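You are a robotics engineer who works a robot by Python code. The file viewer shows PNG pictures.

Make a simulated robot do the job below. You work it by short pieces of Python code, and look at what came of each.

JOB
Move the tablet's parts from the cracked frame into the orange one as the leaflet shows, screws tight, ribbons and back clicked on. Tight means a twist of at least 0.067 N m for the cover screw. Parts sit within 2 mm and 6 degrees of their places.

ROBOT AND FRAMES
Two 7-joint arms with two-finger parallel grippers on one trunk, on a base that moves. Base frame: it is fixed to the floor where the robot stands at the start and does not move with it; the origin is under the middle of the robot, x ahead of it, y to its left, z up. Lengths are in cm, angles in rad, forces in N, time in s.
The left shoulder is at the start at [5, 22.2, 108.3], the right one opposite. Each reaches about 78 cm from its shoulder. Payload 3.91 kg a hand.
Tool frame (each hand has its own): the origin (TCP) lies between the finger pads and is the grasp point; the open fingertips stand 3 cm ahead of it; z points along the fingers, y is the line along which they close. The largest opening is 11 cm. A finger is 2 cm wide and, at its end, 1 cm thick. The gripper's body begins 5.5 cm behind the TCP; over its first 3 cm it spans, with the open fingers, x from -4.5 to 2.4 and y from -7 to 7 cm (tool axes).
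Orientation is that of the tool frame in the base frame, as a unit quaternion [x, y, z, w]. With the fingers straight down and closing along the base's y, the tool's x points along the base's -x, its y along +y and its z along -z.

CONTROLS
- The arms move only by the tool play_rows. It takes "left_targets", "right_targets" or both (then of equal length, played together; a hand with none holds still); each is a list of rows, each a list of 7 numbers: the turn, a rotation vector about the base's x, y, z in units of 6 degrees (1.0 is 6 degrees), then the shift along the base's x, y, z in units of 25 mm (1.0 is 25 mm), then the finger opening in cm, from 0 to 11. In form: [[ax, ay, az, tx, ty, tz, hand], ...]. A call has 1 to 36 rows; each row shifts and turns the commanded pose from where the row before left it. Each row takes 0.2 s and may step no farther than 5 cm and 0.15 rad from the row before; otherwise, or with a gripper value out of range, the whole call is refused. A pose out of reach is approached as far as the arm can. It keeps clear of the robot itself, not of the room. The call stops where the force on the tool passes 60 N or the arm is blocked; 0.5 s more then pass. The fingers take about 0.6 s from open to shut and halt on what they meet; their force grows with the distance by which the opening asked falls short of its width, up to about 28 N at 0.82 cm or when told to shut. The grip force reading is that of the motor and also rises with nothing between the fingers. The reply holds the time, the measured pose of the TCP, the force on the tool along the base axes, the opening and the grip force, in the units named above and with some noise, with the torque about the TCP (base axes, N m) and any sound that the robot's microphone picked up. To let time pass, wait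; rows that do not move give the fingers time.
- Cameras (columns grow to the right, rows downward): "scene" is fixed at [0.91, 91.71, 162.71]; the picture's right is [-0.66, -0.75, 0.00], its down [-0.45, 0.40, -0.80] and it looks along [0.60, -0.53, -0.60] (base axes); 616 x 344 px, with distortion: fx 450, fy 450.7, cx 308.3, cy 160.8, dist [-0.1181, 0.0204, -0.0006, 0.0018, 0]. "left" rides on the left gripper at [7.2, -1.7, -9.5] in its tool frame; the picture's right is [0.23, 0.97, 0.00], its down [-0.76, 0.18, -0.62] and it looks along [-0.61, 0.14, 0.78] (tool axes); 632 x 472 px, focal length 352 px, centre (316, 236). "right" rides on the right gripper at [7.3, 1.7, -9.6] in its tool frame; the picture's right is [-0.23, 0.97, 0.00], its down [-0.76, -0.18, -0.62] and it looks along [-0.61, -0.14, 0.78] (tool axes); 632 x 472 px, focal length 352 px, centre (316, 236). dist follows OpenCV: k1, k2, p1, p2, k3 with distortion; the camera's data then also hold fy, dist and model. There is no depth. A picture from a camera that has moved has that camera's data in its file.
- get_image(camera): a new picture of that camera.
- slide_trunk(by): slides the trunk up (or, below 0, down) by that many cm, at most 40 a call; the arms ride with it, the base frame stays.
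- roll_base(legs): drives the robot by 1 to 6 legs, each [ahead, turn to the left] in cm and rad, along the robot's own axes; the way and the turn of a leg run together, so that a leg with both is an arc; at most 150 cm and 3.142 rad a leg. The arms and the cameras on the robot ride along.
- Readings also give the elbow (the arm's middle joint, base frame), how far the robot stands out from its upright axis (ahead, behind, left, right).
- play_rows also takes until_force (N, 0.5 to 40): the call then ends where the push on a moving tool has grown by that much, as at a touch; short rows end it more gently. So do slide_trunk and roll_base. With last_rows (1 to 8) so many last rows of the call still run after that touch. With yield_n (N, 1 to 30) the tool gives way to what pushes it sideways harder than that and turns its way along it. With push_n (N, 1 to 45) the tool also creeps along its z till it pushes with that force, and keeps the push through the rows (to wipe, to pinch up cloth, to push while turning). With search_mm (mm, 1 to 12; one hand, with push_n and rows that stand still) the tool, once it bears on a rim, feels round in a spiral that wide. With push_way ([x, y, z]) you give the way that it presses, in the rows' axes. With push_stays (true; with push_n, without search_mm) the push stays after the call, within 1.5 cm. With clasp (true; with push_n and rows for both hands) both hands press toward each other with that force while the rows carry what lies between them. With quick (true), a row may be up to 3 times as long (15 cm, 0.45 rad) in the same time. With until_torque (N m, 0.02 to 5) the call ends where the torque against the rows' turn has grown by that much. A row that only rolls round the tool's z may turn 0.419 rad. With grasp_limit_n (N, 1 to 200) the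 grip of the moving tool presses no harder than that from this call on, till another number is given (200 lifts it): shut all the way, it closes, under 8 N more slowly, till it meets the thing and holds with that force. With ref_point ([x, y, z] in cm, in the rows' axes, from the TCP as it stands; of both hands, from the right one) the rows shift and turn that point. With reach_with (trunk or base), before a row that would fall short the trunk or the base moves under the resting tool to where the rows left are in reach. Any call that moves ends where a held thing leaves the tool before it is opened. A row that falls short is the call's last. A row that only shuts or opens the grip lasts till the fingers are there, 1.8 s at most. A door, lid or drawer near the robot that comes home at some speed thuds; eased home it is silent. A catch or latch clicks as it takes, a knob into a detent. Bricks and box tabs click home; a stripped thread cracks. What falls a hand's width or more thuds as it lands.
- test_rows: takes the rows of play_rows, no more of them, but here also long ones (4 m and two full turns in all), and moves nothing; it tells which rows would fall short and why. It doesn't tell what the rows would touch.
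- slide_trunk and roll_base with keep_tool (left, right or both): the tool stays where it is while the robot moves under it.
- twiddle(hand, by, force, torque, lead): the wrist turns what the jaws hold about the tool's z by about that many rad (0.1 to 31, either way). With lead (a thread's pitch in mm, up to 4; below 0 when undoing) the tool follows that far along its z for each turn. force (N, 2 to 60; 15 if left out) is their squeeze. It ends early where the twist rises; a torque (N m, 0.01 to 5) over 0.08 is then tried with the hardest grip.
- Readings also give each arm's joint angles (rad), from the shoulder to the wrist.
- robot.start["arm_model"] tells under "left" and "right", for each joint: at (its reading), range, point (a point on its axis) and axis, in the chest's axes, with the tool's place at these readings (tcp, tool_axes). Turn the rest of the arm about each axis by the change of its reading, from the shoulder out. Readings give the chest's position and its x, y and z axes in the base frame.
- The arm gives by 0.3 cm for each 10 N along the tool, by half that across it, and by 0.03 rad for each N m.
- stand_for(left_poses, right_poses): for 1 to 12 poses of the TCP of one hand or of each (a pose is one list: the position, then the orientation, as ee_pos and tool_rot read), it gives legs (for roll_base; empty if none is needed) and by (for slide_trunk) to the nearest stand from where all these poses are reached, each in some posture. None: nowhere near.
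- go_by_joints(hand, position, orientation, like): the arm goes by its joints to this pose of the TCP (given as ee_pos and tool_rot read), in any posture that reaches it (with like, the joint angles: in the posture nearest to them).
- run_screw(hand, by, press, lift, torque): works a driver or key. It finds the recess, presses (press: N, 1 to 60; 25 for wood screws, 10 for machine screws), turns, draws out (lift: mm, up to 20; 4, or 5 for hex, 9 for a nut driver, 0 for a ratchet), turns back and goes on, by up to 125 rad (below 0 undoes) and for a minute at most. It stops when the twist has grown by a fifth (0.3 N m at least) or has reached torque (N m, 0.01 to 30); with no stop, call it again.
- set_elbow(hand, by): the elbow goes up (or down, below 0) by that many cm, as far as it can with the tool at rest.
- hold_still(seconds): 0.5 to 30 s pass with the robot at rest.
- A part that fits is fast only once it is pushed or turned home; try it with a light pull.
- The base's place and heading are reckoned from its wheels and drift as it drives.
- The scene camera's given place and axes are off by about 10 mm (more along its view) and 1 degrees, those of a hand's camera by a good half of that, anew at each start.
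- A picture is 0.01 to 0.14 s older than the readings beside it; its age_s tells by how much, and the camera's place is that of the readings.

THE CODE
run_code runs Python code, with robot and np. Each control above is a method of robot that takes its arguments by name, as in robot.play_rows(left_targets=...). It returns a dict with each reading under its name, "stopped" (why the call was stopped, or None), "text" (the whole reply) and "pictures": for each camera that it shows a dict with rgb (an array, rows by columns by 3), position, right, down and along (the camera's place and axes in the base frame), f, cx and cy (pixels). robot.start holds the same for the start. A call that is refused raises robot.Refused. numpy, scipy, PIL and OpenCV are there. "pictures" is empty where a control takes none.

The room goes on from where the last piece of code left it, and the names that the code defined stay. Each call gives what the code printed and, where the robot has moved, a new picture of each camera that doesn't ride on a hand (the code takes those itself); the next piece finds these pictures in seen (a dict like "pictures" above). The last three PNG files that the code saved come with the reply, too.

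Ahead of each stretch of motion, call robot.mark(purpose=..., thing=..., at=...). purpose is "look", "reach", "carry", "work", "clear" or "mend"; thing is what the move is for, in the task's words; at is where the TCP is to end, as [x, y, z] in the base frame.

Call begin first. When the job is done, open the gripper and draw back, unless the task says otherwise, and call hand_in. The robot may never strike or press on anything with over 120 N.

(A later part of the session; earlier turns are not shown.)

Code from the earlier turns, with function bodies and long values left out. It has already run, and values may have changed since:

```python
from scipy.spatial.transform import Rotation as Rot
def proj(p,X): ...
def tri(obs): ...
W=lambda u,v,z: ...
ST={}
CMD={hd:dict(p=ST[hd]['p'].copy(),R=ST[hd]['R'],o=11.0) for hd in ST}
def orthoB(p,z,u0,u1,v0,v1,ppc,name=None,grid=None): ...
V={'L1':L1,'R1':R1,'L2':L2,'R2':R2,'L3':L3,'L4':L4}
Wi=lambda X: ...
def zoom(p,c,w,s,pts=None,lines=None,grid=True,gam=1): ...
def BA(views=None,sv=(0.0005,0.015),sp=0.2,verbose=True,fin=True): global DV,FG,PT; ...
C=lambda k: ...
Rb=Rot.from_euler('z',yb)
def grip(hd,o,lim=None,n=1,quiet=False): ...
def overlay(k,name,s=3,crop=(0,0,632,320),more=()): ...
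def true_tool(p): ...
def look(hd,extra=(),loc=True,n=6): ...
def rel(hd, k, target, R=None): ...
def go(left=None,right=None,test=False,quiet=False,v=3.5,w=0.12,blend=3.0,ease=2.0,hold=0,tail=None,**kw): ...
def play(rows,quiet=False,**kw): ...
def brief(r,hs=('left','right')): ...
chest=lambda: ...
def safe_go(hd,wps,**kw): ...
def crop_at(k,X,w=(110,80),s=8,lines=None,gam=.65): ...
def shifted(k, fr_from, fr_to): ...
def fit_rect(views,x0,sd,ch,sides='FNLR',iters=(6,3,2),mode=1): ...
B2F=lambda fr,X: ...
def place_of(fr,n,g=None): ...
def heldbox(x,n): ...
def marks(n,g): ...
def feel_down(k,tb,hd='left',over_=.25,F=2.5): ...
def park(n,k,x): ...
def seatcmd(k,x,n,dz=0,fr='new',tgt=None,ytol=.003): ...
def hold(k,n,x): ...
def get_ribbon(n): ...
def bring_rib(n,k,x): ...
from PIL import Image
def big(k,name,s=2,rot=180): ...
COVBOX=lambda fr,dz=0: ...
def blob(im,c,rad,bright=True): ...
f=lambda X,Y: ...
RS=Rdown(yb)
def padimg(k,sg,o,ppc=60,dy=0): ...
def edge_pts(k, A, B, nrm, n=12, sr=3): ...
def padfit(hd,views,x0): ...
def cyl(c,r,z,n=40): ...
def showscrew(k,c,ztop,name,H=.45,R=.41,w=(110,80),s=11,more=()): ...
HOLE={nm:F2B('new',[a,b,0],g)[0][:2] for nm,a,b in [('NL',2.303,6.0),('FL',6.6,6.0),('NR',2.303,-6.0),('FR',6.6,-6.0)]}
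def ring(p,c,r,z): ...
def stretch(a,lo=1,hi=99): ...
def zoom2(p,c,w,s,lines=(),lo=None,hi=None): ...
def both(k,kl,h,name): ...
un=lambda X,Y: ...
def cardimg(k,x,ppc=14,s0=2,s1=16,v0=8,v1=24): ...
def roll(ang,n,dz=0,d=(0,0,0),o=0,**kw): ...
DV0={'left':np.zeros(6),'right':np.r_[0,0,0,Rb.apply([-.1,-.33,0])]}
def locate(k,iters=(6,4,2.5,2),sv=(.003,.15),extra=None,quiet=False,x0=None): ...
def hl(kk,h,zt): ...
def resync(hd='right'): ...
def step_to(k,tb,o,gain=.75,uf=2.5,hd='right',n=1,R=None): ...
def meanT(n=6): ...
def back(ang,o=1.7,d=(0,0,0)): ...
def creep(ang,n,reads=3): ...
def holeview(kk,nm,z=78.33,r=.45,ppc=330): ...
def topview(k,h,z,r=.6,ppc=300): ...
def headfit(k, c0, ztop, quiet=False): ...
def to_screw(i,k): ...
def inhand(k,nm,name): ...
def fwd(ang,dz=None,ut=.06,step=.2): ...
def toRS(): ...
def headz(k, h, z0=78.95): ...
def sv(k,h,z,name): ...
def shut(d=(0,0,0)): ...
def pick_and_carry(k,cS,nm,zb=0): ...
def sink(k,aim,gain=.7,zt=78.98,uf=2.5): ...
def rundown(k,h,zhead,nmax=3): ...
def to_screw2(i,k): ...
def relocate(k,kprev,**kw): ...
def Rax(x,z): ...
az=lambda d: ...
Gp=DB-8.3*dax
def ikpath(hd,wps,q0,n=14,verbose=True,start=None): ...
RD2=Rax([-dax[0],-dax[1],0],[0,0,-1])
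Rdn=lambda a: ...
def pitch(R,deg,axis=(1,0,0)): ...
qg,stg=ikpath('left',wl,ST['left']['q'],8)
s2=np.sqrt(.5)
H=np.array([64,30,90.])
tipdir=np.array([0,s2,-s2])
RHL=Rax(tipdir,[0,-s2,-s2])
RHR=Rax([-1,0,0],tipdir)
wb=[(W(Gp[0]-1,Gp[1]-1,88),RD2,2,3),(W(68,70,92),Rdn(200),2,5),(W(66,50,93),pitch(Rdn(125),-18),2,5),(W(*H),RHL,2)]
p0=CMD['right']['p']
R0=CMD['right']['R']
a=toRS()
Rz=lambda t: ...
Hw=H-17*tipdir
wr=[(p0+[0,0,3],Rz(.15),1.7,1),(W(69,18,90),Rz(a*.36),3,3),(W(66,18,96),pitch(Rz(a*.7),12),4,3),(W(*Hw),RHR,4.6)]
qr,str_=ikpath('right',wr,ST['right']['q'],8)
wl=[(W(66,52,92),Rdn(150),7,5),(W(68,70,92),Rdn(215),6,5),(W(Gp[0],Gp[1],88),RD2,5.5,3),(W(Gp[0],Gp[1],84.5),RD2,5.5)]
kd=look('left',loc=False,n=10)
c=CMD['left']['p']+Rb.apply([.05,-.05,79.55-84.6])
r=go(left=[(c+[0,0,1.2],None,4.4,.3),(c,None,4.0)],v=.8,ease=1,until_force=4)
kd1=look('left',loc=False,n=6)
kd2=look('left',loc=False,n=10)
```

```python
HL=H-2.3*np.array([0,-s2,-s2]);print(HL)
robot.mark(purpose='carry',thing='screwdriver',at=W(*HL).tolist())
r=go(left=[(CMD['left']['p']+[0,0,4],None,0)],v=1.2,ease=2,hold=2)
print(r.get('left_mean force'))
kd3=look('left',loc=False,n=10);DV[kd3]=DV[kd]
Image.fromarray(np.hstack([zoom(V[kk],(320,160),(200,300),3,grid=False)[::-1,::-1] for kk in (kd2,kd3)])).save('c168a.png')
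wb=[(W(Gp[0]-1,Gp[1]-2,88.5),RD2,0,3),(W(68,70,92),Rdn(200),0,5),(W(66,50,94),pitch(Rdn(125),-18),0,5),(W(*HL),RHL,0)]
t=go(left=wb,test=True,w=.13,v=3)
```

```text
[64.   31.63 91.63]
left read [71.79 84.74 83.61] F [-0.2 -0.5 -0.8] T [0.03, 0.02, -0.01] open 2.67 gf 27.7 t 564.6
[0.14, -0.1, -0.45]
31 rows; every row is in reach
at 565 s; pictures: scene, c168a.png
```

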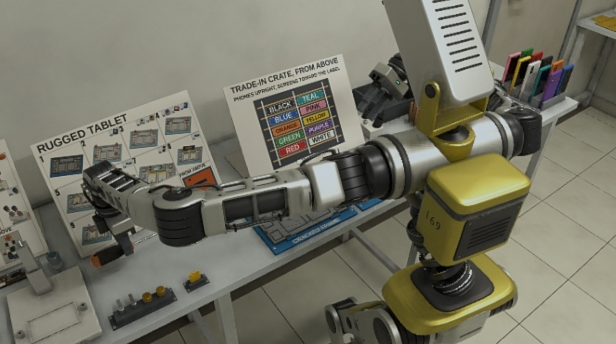

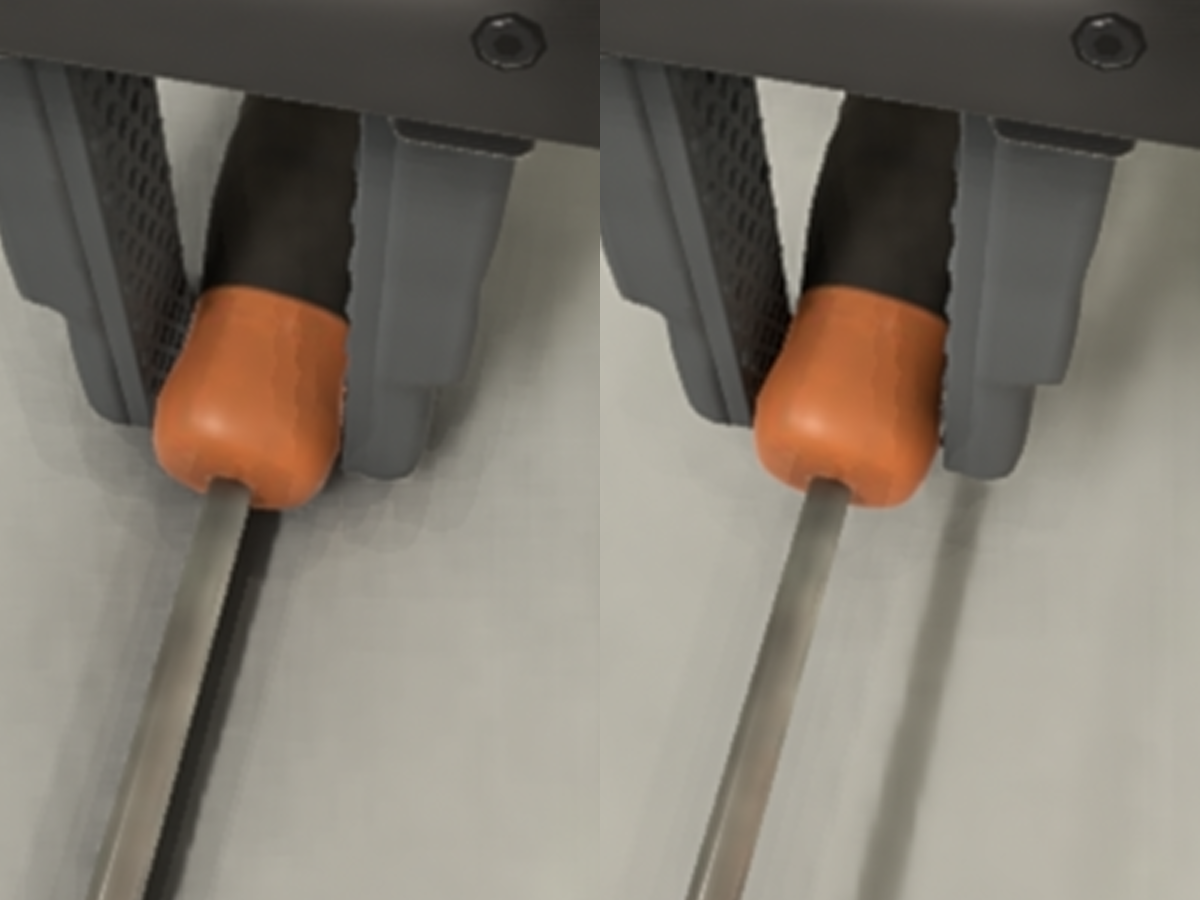

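```python
r=go(left=wb,w=.13,v=3)
print(ST['left']['q'])
kl=look('left',loc=False,n=10);DV[kl]=DV[kd];k=look('right',loc=False,n=10);DV[k]=DV0['right']
big(k,'c169a.png');big(kl,'c169b.png')
```

```text
left read [63.92 31.76 91.93] F [-1.7 -0.4  0.5] T [0.01, 0.01, -0.02] open 2.67 gf 28.0 t 571.3
[ 1.02  1.23 -1.08  2.39  1.66 -0.92 -0.34]
at 571 s; pictures: scene, c169a.png, c169b.png
```

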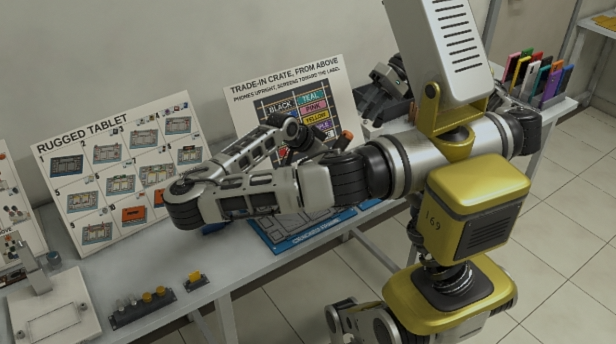

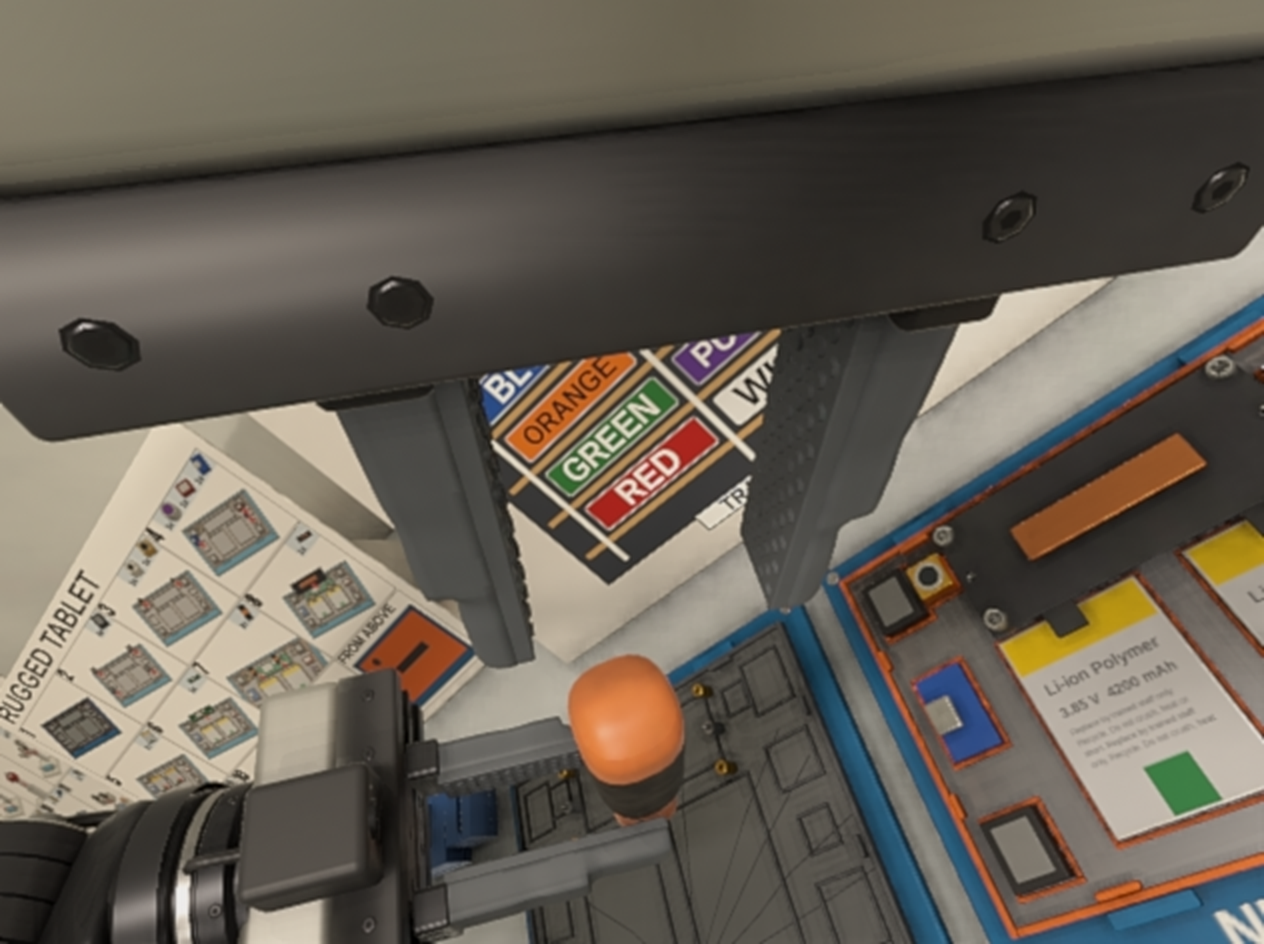

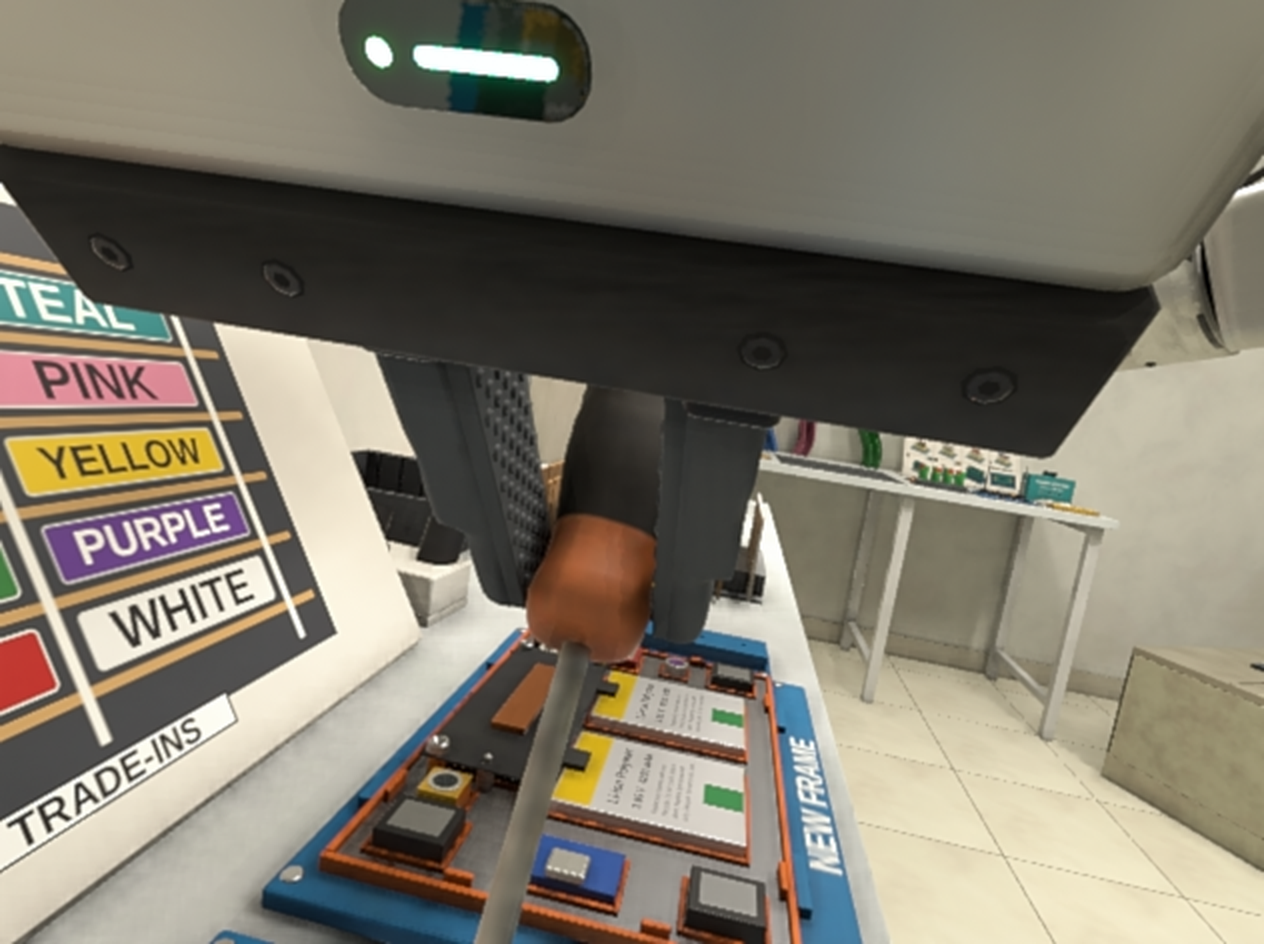

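```python
for kk in (kl,k):
    V[kk]['extra']=COVBOX('new',0);locate(kk)
pL,pR=C(kl),C(k)
tL,RL_=V[kl]['tt'],V[kl]['tRR'];tR,RR_=V[k]['tt'],V[k]['tRR']
print('left axes',Wi(RL_.as_matrix().T).round(3).tolist());print('right axes',Wi(RR_.as_matrix().T).round(3).tolist())
def drv_lines(p,P0,d,side):
    # outline sketch of the driver: P0 on the axis at the left fingers, d toward the tip
    e2=np.cross(d,side);L=[proj(p,np.array([P0-8.3*d,P0+12.1*d]))]
    t=np.linspace(0,2*np.pi,41);sq=lambda v:np.sign(v)*np.abs(v)**.6
    for s_,r_ in [(-7.2,1.5),(-4,1.55),(-.7,1.25),(1.1,1.3),(5,.3)]:
        L.append(proj(p,P0+s_*d+r_*(sq(np.cos(t))[:,None]*side+sq(np.sin(t))[:,None]*e2)))
    return L
def drv_in_left(zt,tilt):
    return tL+RL_.apply([0,0,zt]),RL_.apply([np.cos(tilt),0,np.sin(tilt)]),RL_.apply([0,1,0])
P0,dd,sd=drv_in_left(2.35,np.radians(2.7))
Image.fromarray(np.hstack([zoom(V[k],(315,90),(130,150),5,lines=drv_lines(pR,P0,dd,sd),grid=False)[::-1,::-1],zoom(V[kl],(335,140),(130,280),3,lines=drv_lines(pL,P0,dd,sd),grid=False)[::-1,::-1][:750]])).save('c170a.png')
print(Wi(P0),Wi(dd))
```

```text
L190 n 401 med px 0.16 TCP [63.945, 31.417, 91.962] rot [-44.86  -0.14  -0.19] vs cmd [-0.05 -0.21  0.34] vs pic [ 0.11 -0.09  0.01]
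R191 n 765 med px 0.13 TCP [63.919, 17.669, 102.287] rot [ 35.26 -35.39  84.43] vs cmd [-0.08 -0.31  0.27] vs pic [-0.05 -0.31 -0.  ]
left axes [[0.004, 0.709, -0.705], [1.0, -0.002, 0.003], [0.001, -0.705, -0.709]]
right axes [[-1.0, 0.008, 0.002], [0.006, 0.704, 0.71], [0.004, 0.71, -0.704]]
[63.95 29.76 90.3 ] [ 0.    0.67 -0.74]
at 571 s; pictures: c170a.png
```

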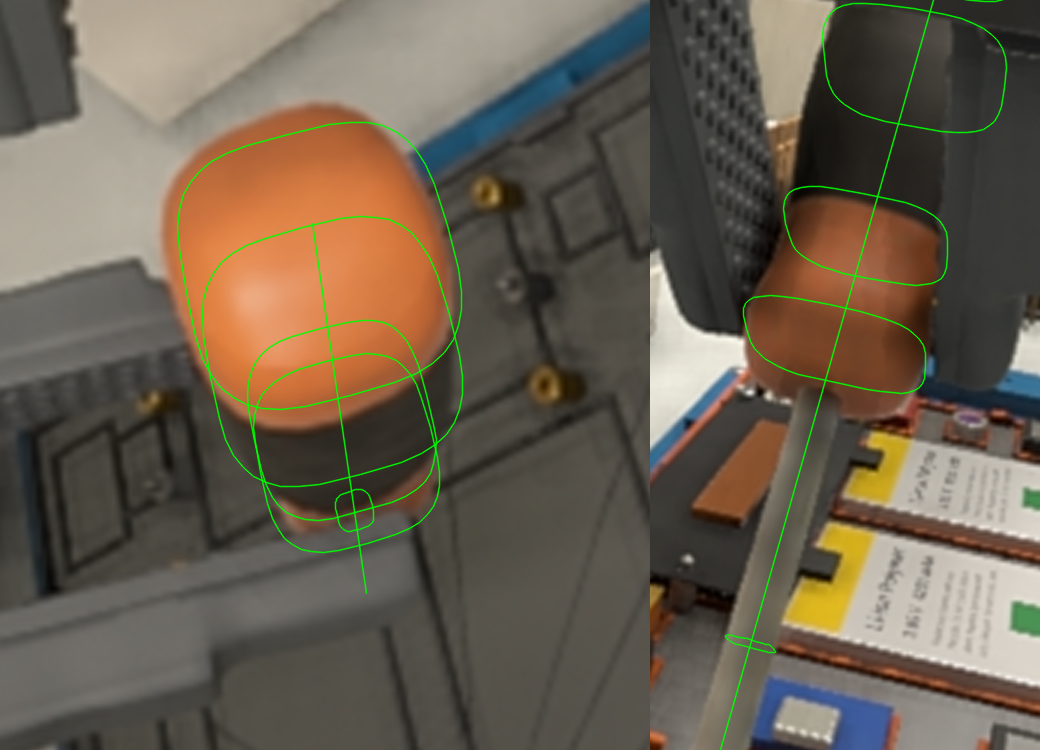

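```python
P0,dd,sd=drv_in_left(2.35,np.radians(3.6))
RT=Rb*Rot.from_matrix(Wi(np.array([-sd,np.cross(dd,-sd),dd])).T)
print(Wi(RT.as_matrix().T).round(3).tolist())
tgt=Wi(P0-5.0*dd)
c,Rc=rel('right',k,tgt,RT)
wr=[(c-dd*6.5,Rc,4.6,1),(c,Rc,4.6)]
t=go(right=wr,test=True,v=1.2)
assert 'every row' in t['text']
robot.mark(purpose='reach',thing='screwdriver',at=Rb.apply(tgt).tolist())
r=go(right=wr,v=1.2,ease=2,until_force=4)
k=look('right',loc=False,n=10,extra=COVBOX('new',0));DV[k]=DV['R191'];kl=look('left',loc=False,n=10);DV[kl]=DV['L190']
print(Wi(true_tool(C(k))[0]),tgt,Wi(true_tool(C(kl))[0]))
Image.fromarray(zoom(V[k],(315,165),(330,330),3,lines=drv_lines(C(k),P0,dd,sd),grid=False)[::-1,::-1]).save('c171a.png');big(kl,'c171b.png')
```

```text
[[-1.0, 0.002, -0.003], [-0.001, 0.748, 0.663], [0.004, 0.663, -0.748]]
13 rows; every row is in reach
right read [63.86 26.72 94.05] F [-0.5 -0.3 -0.6] T [-0.02, 0.02, -0.01] open 4.55 gf 0.0 t 576.7
[63.88 26.31 94.06] [63.93 26.44 94.04] [63.99 31.38 91.94]
at 577 s; pictures: scene, c171a.png, c171b.png
```

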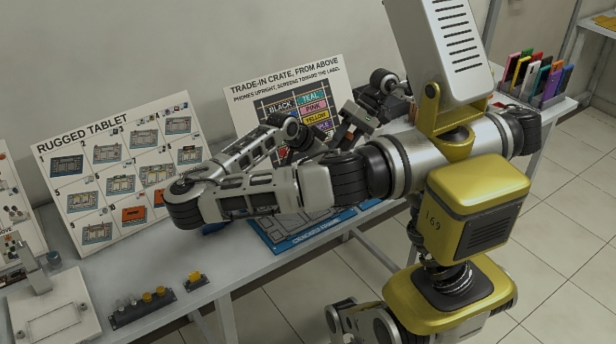

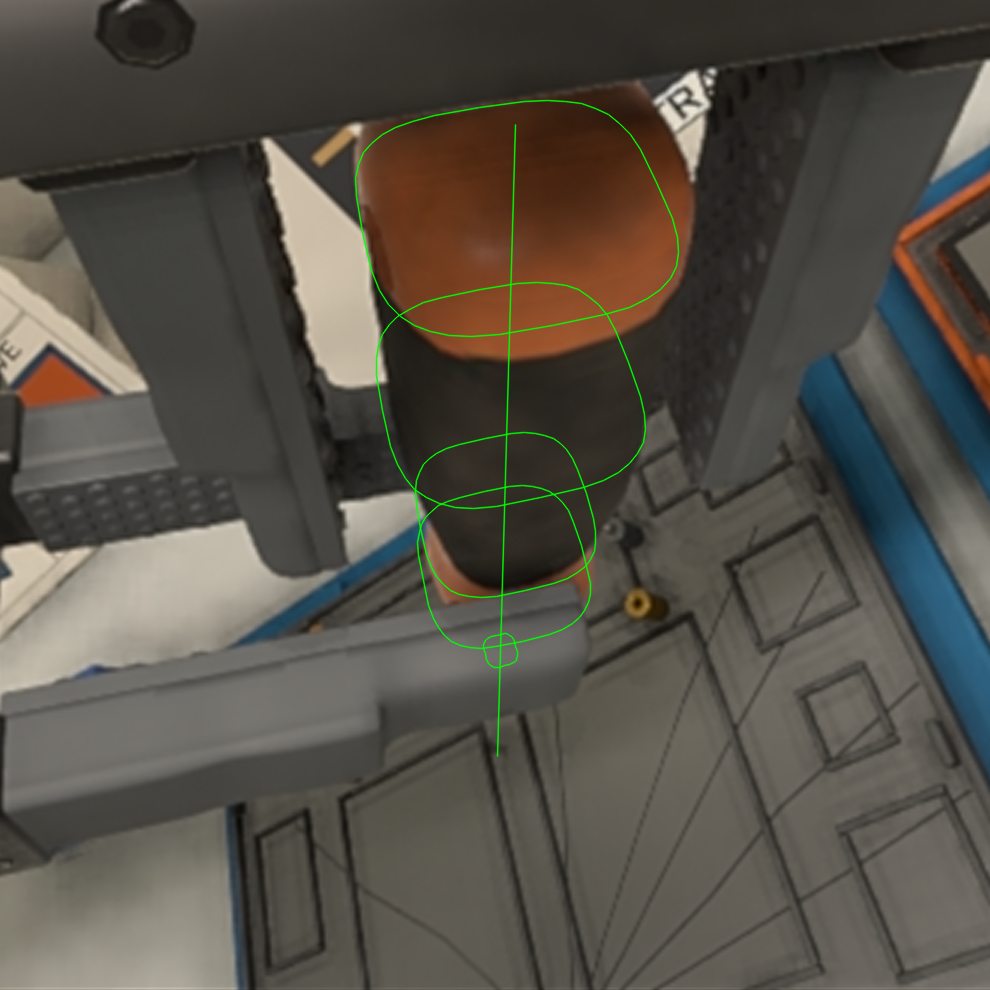

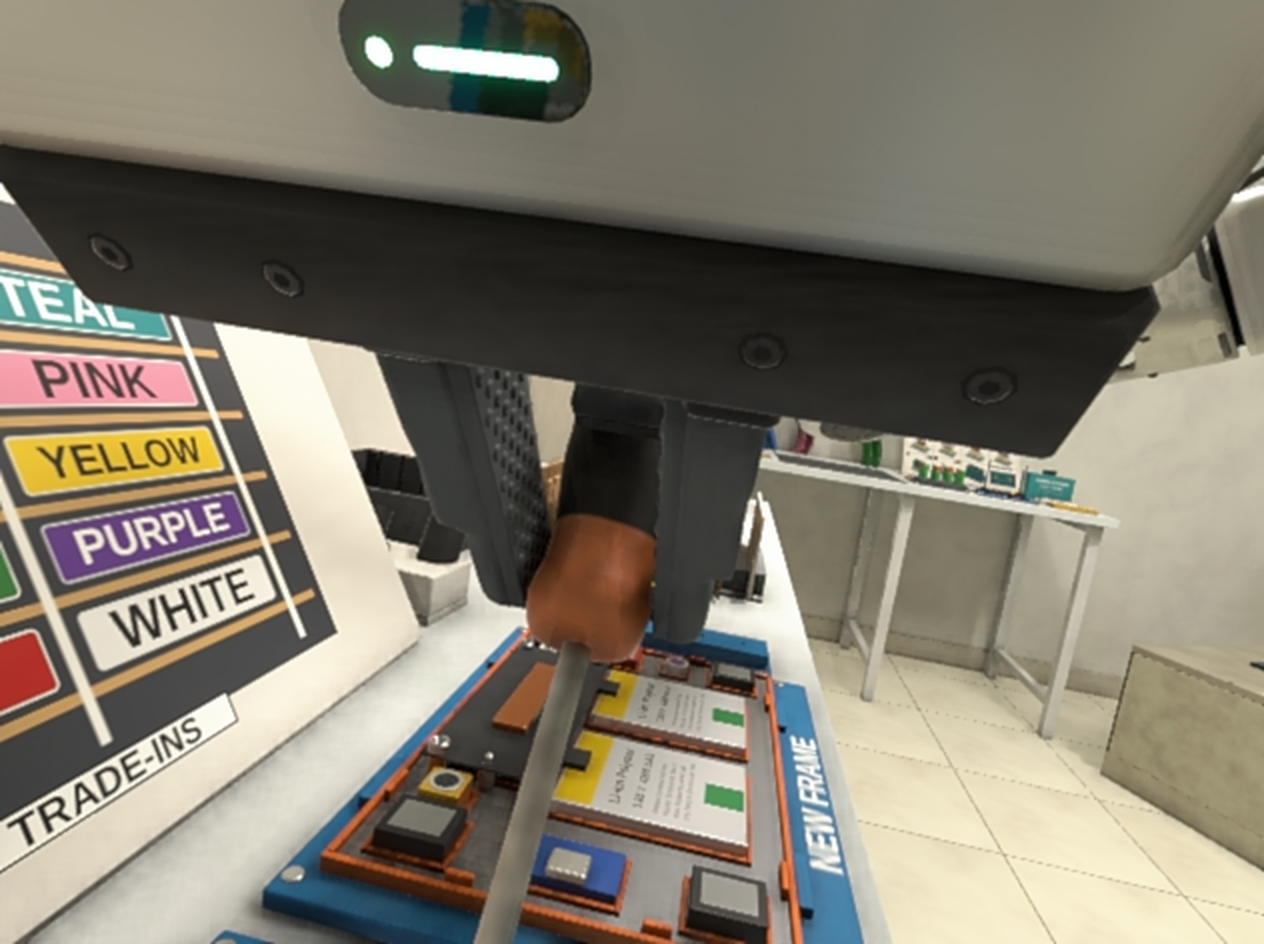

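```python
r=grip('right',0.,200);brief(r,['left'])
k=look('right',loc=False,n=10,extra=COVBOX('new',0));DV[k]=DV['R191']
HAND={'L':(CMD['left']['p'].copy(),CMD['left']['R']),'R':(CMD['right']['p'].copy(),CMD['right']['R']),'Lread':(ST['left']['p'].copy(),ST['left']['R']),'Rread':(ST['right']['p'].copy(),ST['right']['R']),'kR':k,'kL':kl}
Image.fromarray(zoom(V[k],(315,165),(330,330),3,lines=drv_lines(C(k),P0,dd,sd),grid=False)[::-1,::-1]).save('c172a.png')
```

```text
right read [63.96 26.63 93.99] F [-0.1 -0.8 -0.3] T [-0.01, -0.01, 0.0] open 2.91 gf 28.3 t 577.3
left read [64.05 31.73 91.95] F [-0.4  1.7 -0.6] T [0.01, -0.05, 0.02] open 2.67 gf 28.0 t 577.3
at 577 s; pictures: scene, c172a.png
```

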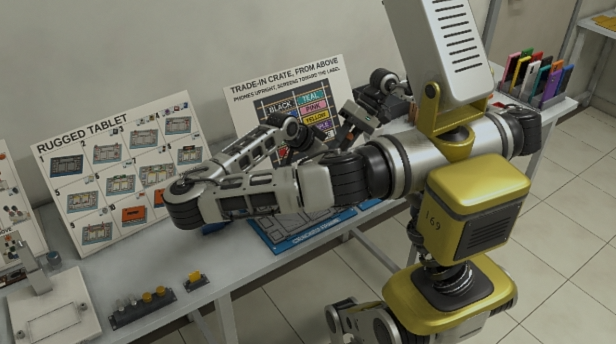

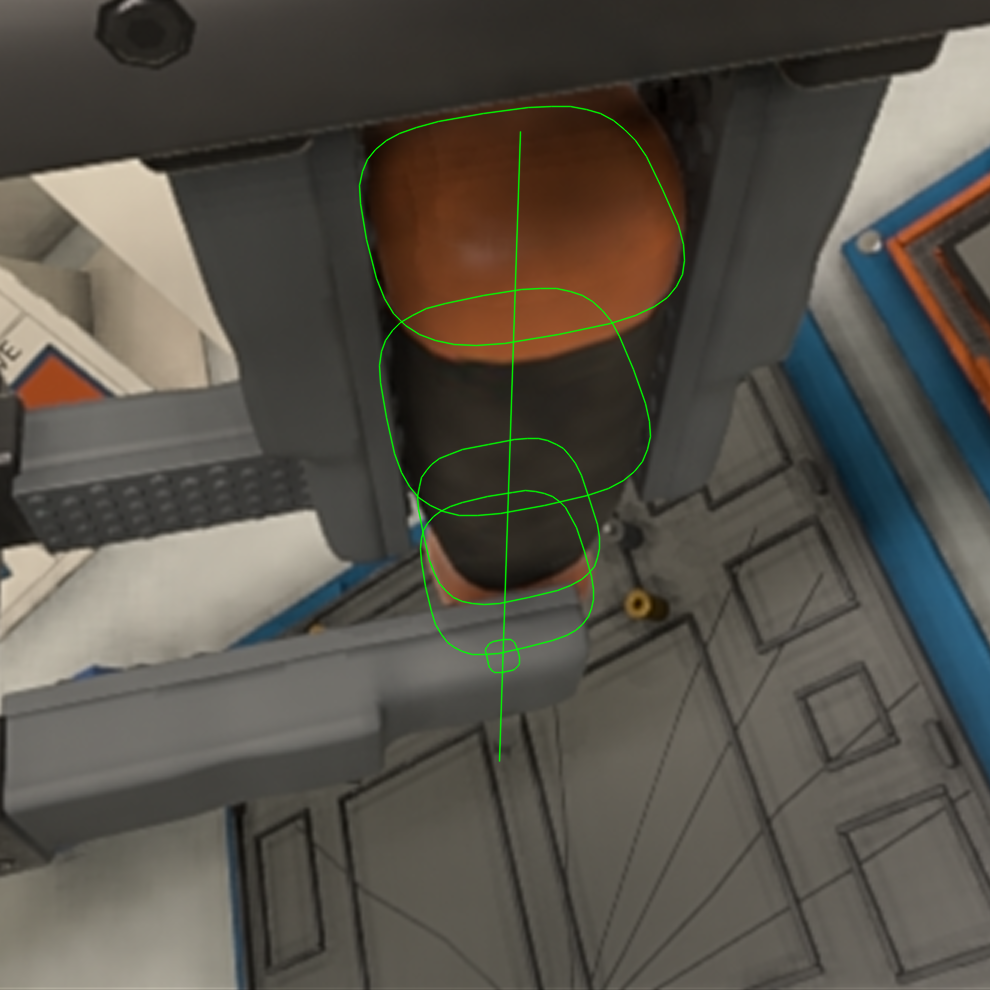

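```python
robot.mark(purpose='clear',thing='screwdriver',at=W(64,39,96).tolist())
grip('left',5.0)
k1=look('right',loc=False,n=6);DV[k1]=DV['R191']
pl0=CMD['left']['p'].copy();zL=CMD['left']['R'].apply([0,0,1])
safe_go('left',[(pl0-4.5*zL,None,5.0,1.5),(pl0+Rb.apply([0,7.6,4.4]),None,5.0)],v=1.8,ease=2)
k=look('right',loc=False,n=10,extra=COVBOX('new',0));DV[k]=DV['R191'];kl=look('left',loc=False,n=10);DV[kl]=DV['L190']
Image.fromarray(zoom(V[k],(315,165),(330,330),3,lines=drv_lines(C(k),P0,dd,sd),grid=False)[::-1,::-1]).save('c173a.png');big(kl,'c173b.png')
```

```text
left read [64.05 31.73 91.96] F [ 0.1  0.1 -0.3] T [-0.01, -0.04, 0.02] open 5.05 gf 0.0 t 577.9
left read [64.04 39.19 96.04] F [ 0.4 -0.8 -0.2] T [0.0, -0.01, -0.03] open 5.05 gf 0.0 t 580.0
at 580 s; pictures: scene, c173a.png, c173b.png
```

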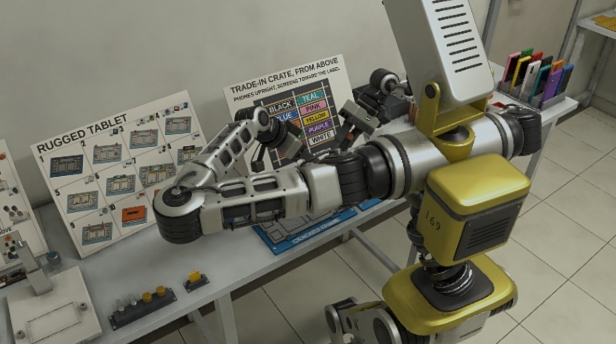

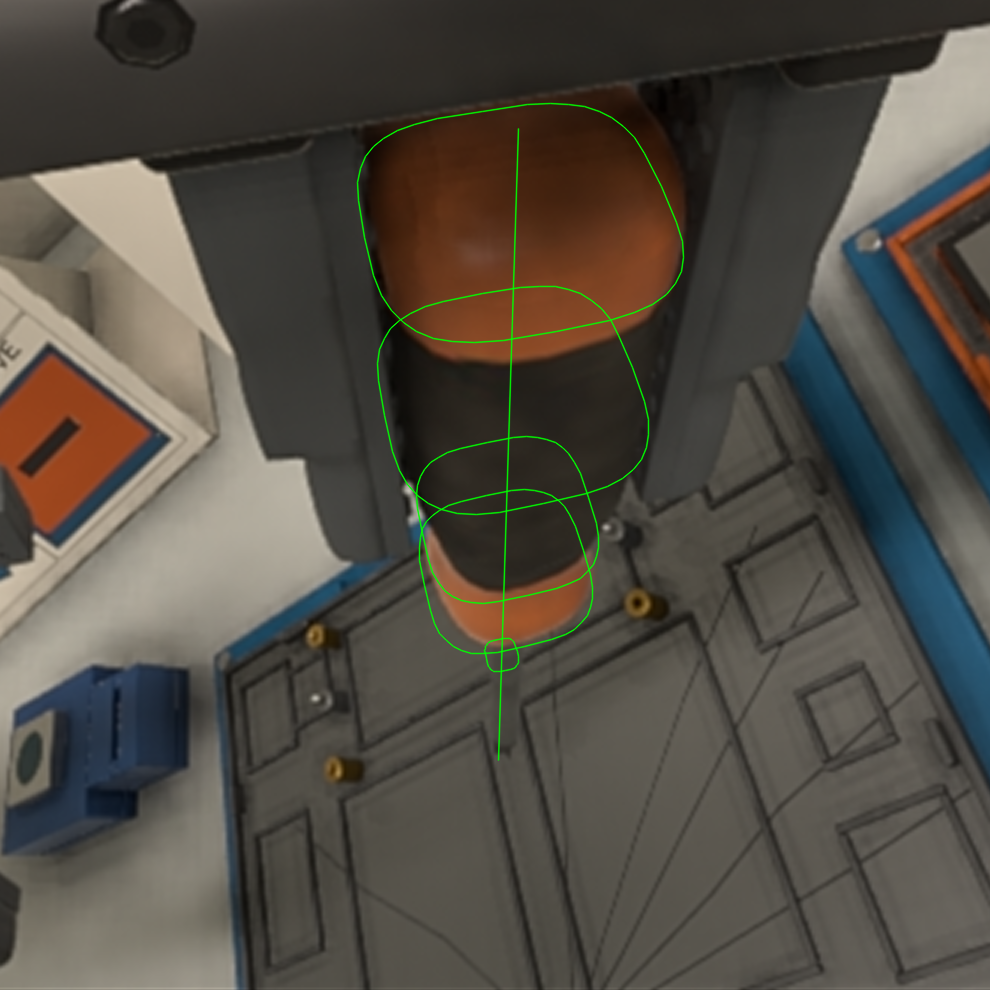

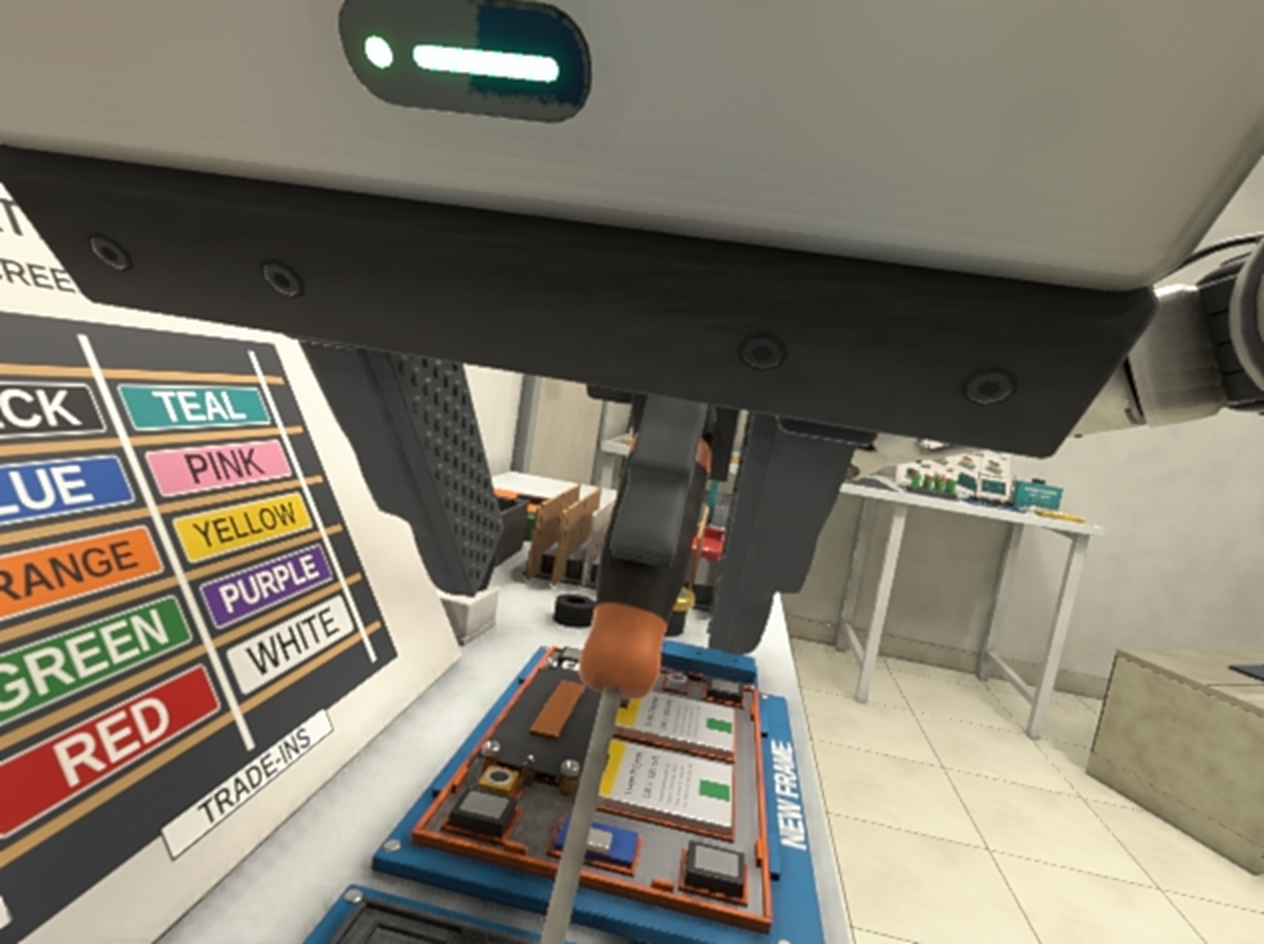

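```python
TL=17.1
robot.mark(purpose='carry',thing='screwdriver',at=W(*HOLE['FL'],78.87+.6+TL).tolist())
c=W(*HOLE['FL'],80.7+TL)-Rb.apply([-.08,-.31,.27])
p0=CMD['right']['p'];Rm=Rot.from_rotvec((RS*CMD['right']['R'].inv()).as_rotvec()*.5)*CMD['right']['R']
safe_go('right',[((p0+c)/2+[0,0,1.6],Rm,0,3),(c,RS,0)],v=1.8,w=.1,ease=2)
def drvbox(h,ztip): return [((h[0]-1.7,h[1]-1.7,ztip+10),(h[0]+1.7,h[1]+1.7,ztip+21)),((h[0]-.35,h[1]-.35,ztip),(h[0]+.35,h[1]+.35,ztip+10))]
ex=COVBOX('new',0)+drvbox(HOLE['FL'],80.7)
k=look('right',extra=ex,n=12);kl=look('left',extra=ex,n=16)
uvR=np.ravel(proj(C(k),W(*HOLE['FL'],80)));uvL=np.ravel(proj(C(kl),W(*HOLE['FL'],80.5)));print(uvR,uvL)
Image.fromarray(np.hstack([zoom(V[k],uvR,(50,70),13),zoom(V[kl],uvL,(50,70),13)])).save('c174a.png');overlay(k,'c174b.png',2)
```

```text
right read [71.27 18.83 97.8 ] F [-0.1 -0.4 -1.5] T [-0.02, -0.02, -0.02] open 2.91 gf 28.4 t 582.4
R198 n 343 med px 0.15 TCP [71.26, 18.58, 97.914] rot [-0.14 -0.23 89.46] vs cmd [-0.08 -0.3   0.38] vs pic [ 0.   -0.32  0.05]
L199 n 492 med px 0.18 TCP [64.065, 38.979, 96.218] rot [-44.68  -0.02  -0.21] vs cmd [ 0.06 -0.25  0.19] vs pic [ 0.1  -0.04 -0.04]
[310.93  75.18] [383.33 113.07]
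at 582 s; pictures: scene, c174a.png, c174b.png
```

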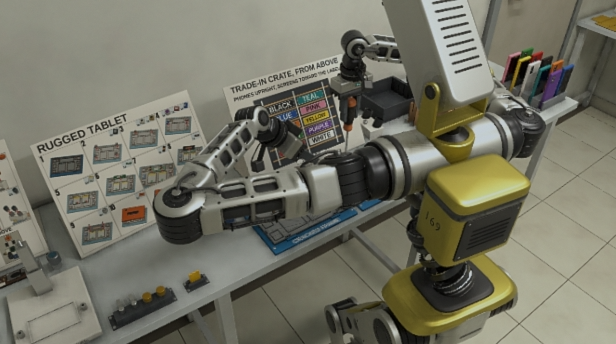

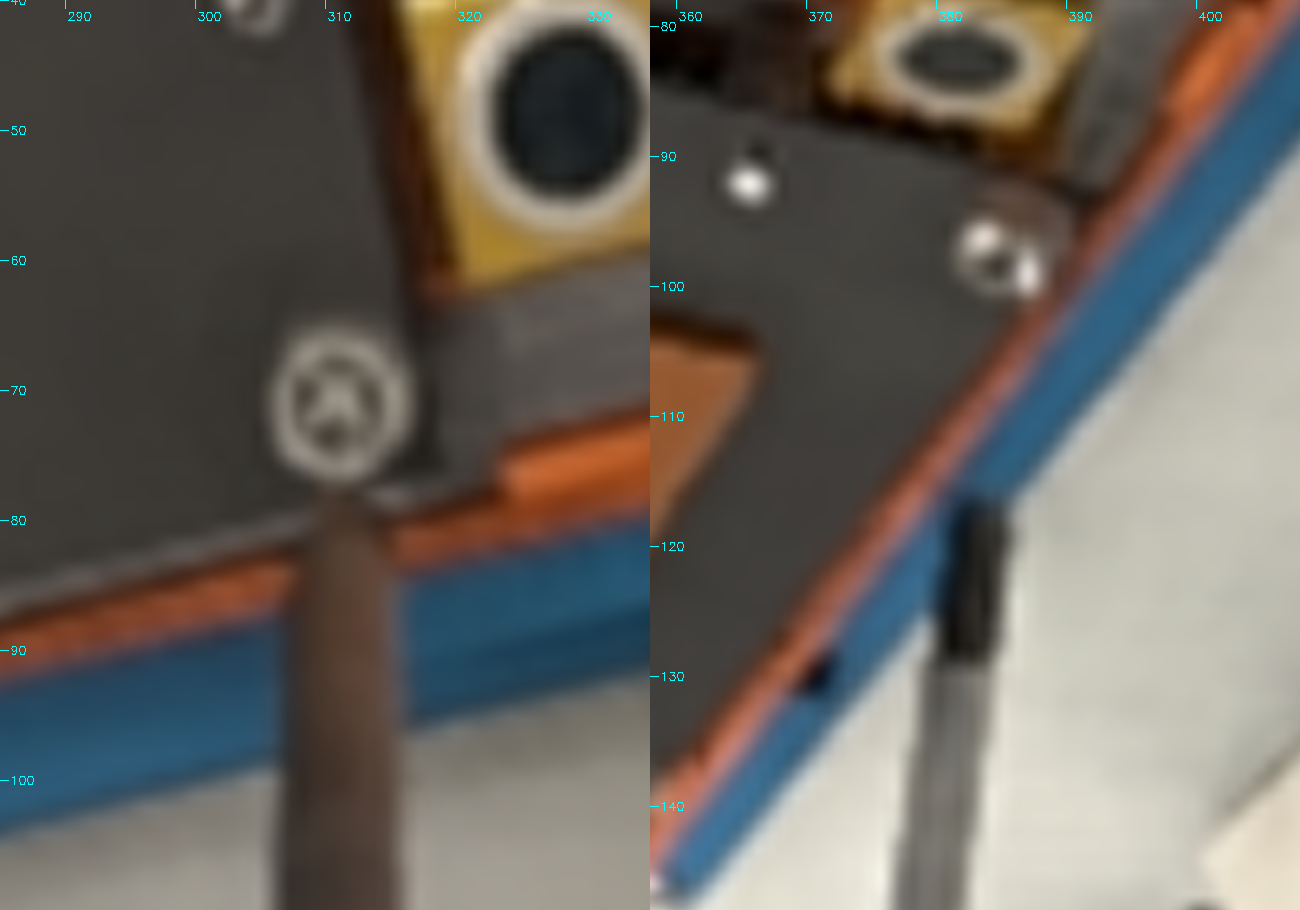

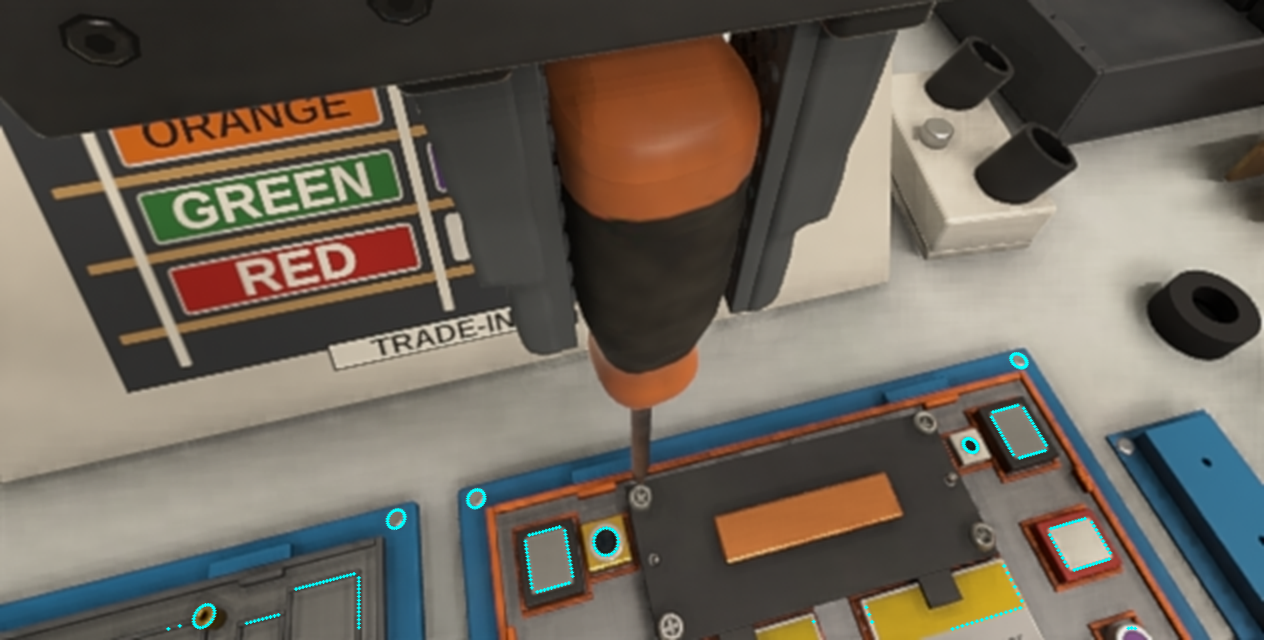

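```python
Xt,e=tri([(C(k),(310.9,79.3)),(C(kl),(383.4,116.6))]);print('tip',Wi(Xt),e,'hole',HOLE['FL'])
Xs,e=tri([(C(k),(310.9,71.1)),(C(kl),(384.6,98.0))]);print('head',Wi(Xs),e)
tt,RR_=V[k]['tt'],V[k]['tRR'];TIP=RR_.inv().apply(Xt-tt);print('tip in tool',TIP)
# axis higher up
def shaft_c(p,y,x0,w=9):
    im=p['rgb'].astype(float)[y-1:y+2].mean(0);xs=np.arange(int(x0)-w,int(x0)+w+1);gr=np.linalg.norm(np.gradient(im[xs],axis=0),axis=1)
    l=np.argmax(gr[:w]);r_=w+1+np.argmax(gr[w+1:]);f=lambda i:xs[i]+(.5*(gr[i-1]-gr[i+1])/(gr[i-1]-2*gr[i]+gr[i+1]) if 0<i<2*w else 0)
    return (f(l)+f(r_))/2,f(r_)-f(l)
print([(y,np.round(shaft_c(V[k],y,311),2).tolist()) for y in (88,92,100,105,110)])
print([(y,np.round(proj(C(k),(tt+RR_.apply([0,0,z]))[None])[0],2).tolist()) for y,z in enumerate((17,15,13,11))])
print([(y,np.round(shaft_c(V[kl],y,383.4-(y-116)*.135,7),2).tolist()) for y in (122,126,135,150,170,190)])
print([(y,np.round(proj(C(kl),(tt+RR_.apply([0,0,z]))[None])[0],2).tolist()) for y,z in enumerate((17,15,13,11,9))])
Image.fromarray(zoom(V[kl],(380,160),(80,120),8,gam=.7)).save('c175a.png')
```

```text
tip [71.32 18.56 80.87] [0.004330973832288316, 0.004330973832277236] hole [71.26 18.57]
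head [71.22 18.55 78.83] [0.04396569514034033, 0.043965695140349446]
tip in tool [ 0.01 -0.04 17.04]
[(88, [311.09, 9.38]), (92, [311.36, 9.34]), (100, [311.11, 9.17]), (105, [310.86, 9.73]), (110, [310.94, 9.99])]
[(0, [311.48, 79.58]), (1, [311.24, 87.87]), (2, [310.96, 97.33]), (3, [310.64, 108.21])]
[(122, [382.77, 4.92]), (126, [382.5, 5.01]), (135, [381.06, 5.59]), (150, [378.93, 5.86]), (170, [376.17, 5.82]), (190, [373.89, 12.22])]
[(0, [383.56, 116.83]), (1, [380.94, 135.01]), (2, [378.28, 153.44]), (3, [375.58, 172.13]), (4, [372.85, 191.08])]
at 582 s; pictures: c175a.png
```

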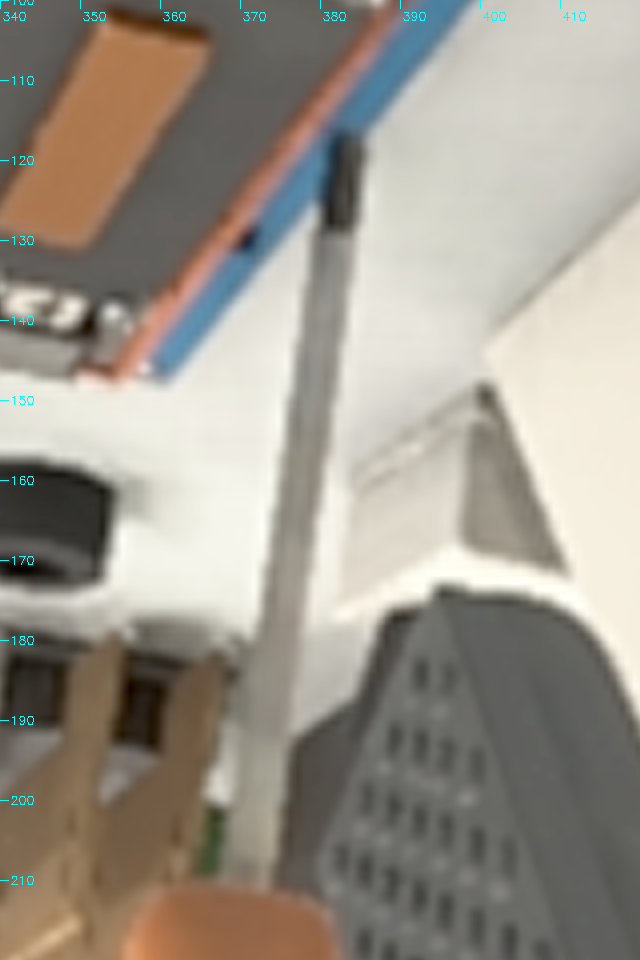

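```python
def tip_now(k): return Wi(V[k]['tt']+V[k]['tRR'].apply(TIP))
def tipview(k,kl,nm,name):
    h=HOLE[nm];uvR=np.ravel(proj(C(k),W(*h,79)));uvL=np.ravel(proj(C(kl),W(*h,79.3)));t=Rb.apply(tip_now(k))
    ims=[zoom(V[k],uvR,(36,44),14,pts=proj(C(k),t[None]),grid=False,gam=.7)[::-1,::-1],zoom(V[kl],uvL,(30,28),22,pts=proj(C(kl),t[None]),grid=False,gam=.7)[::-1,::-1]]
    Image.fromarray(np.hstack(ims)).save(name)
def aim_over(nm,k,gap=.55,gain=.85):
    e_=np.r_[HOLE[nm],78.88+gap]-tip_now(k);d=Rb.apply(e_*[gain,gain,1]);n=max(1,int(np.ceil(abs(d[2])/.5)))
    play({'right':[[0,0,0,*(d/n/2.5),0]]*n},until_force=3)
    ex=COVBOX('new',0)+drvbox(HOLE[nm],79.3)
    k=look('right',extra=ex,n=12);kl=look('left',extra=ex,n=12);print('tip to head',(np.r_[HOLE[nm],78.88]-tip_now(k)).round(3));return k,kl
nm='FL';k,kl=aim_over(nm,k);tipview(k,kl,nm,'c176a.png')
```

```text
right read [71.16 18.71 96.27] F [ 0.5 -0.5 -0.1] T [-0.01, 0.02, 0.0] open 2.91 gf 28.4 t 583.4
R200 n 361 med px 0.15 TCP [71.234, 18.55, 96.387] rot [-0.05 -0.15 89.44] vs cmd [-0.06 -0.33  0.3 ] vs pic [ 0.09 -0.45  0.  ]
L201 n 488 med px 0.16 TCP [64.077, 38.98, 96.179] rot [-44.69   0.03  -0.25] vs cmd [ 0.08 -0.25  0.15] vs pic [ 0.11 -0.03 -0.03]
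tip to head [ 0.    0.04 -0.47]
at 583 s; pictures: scene, c176a.png
```

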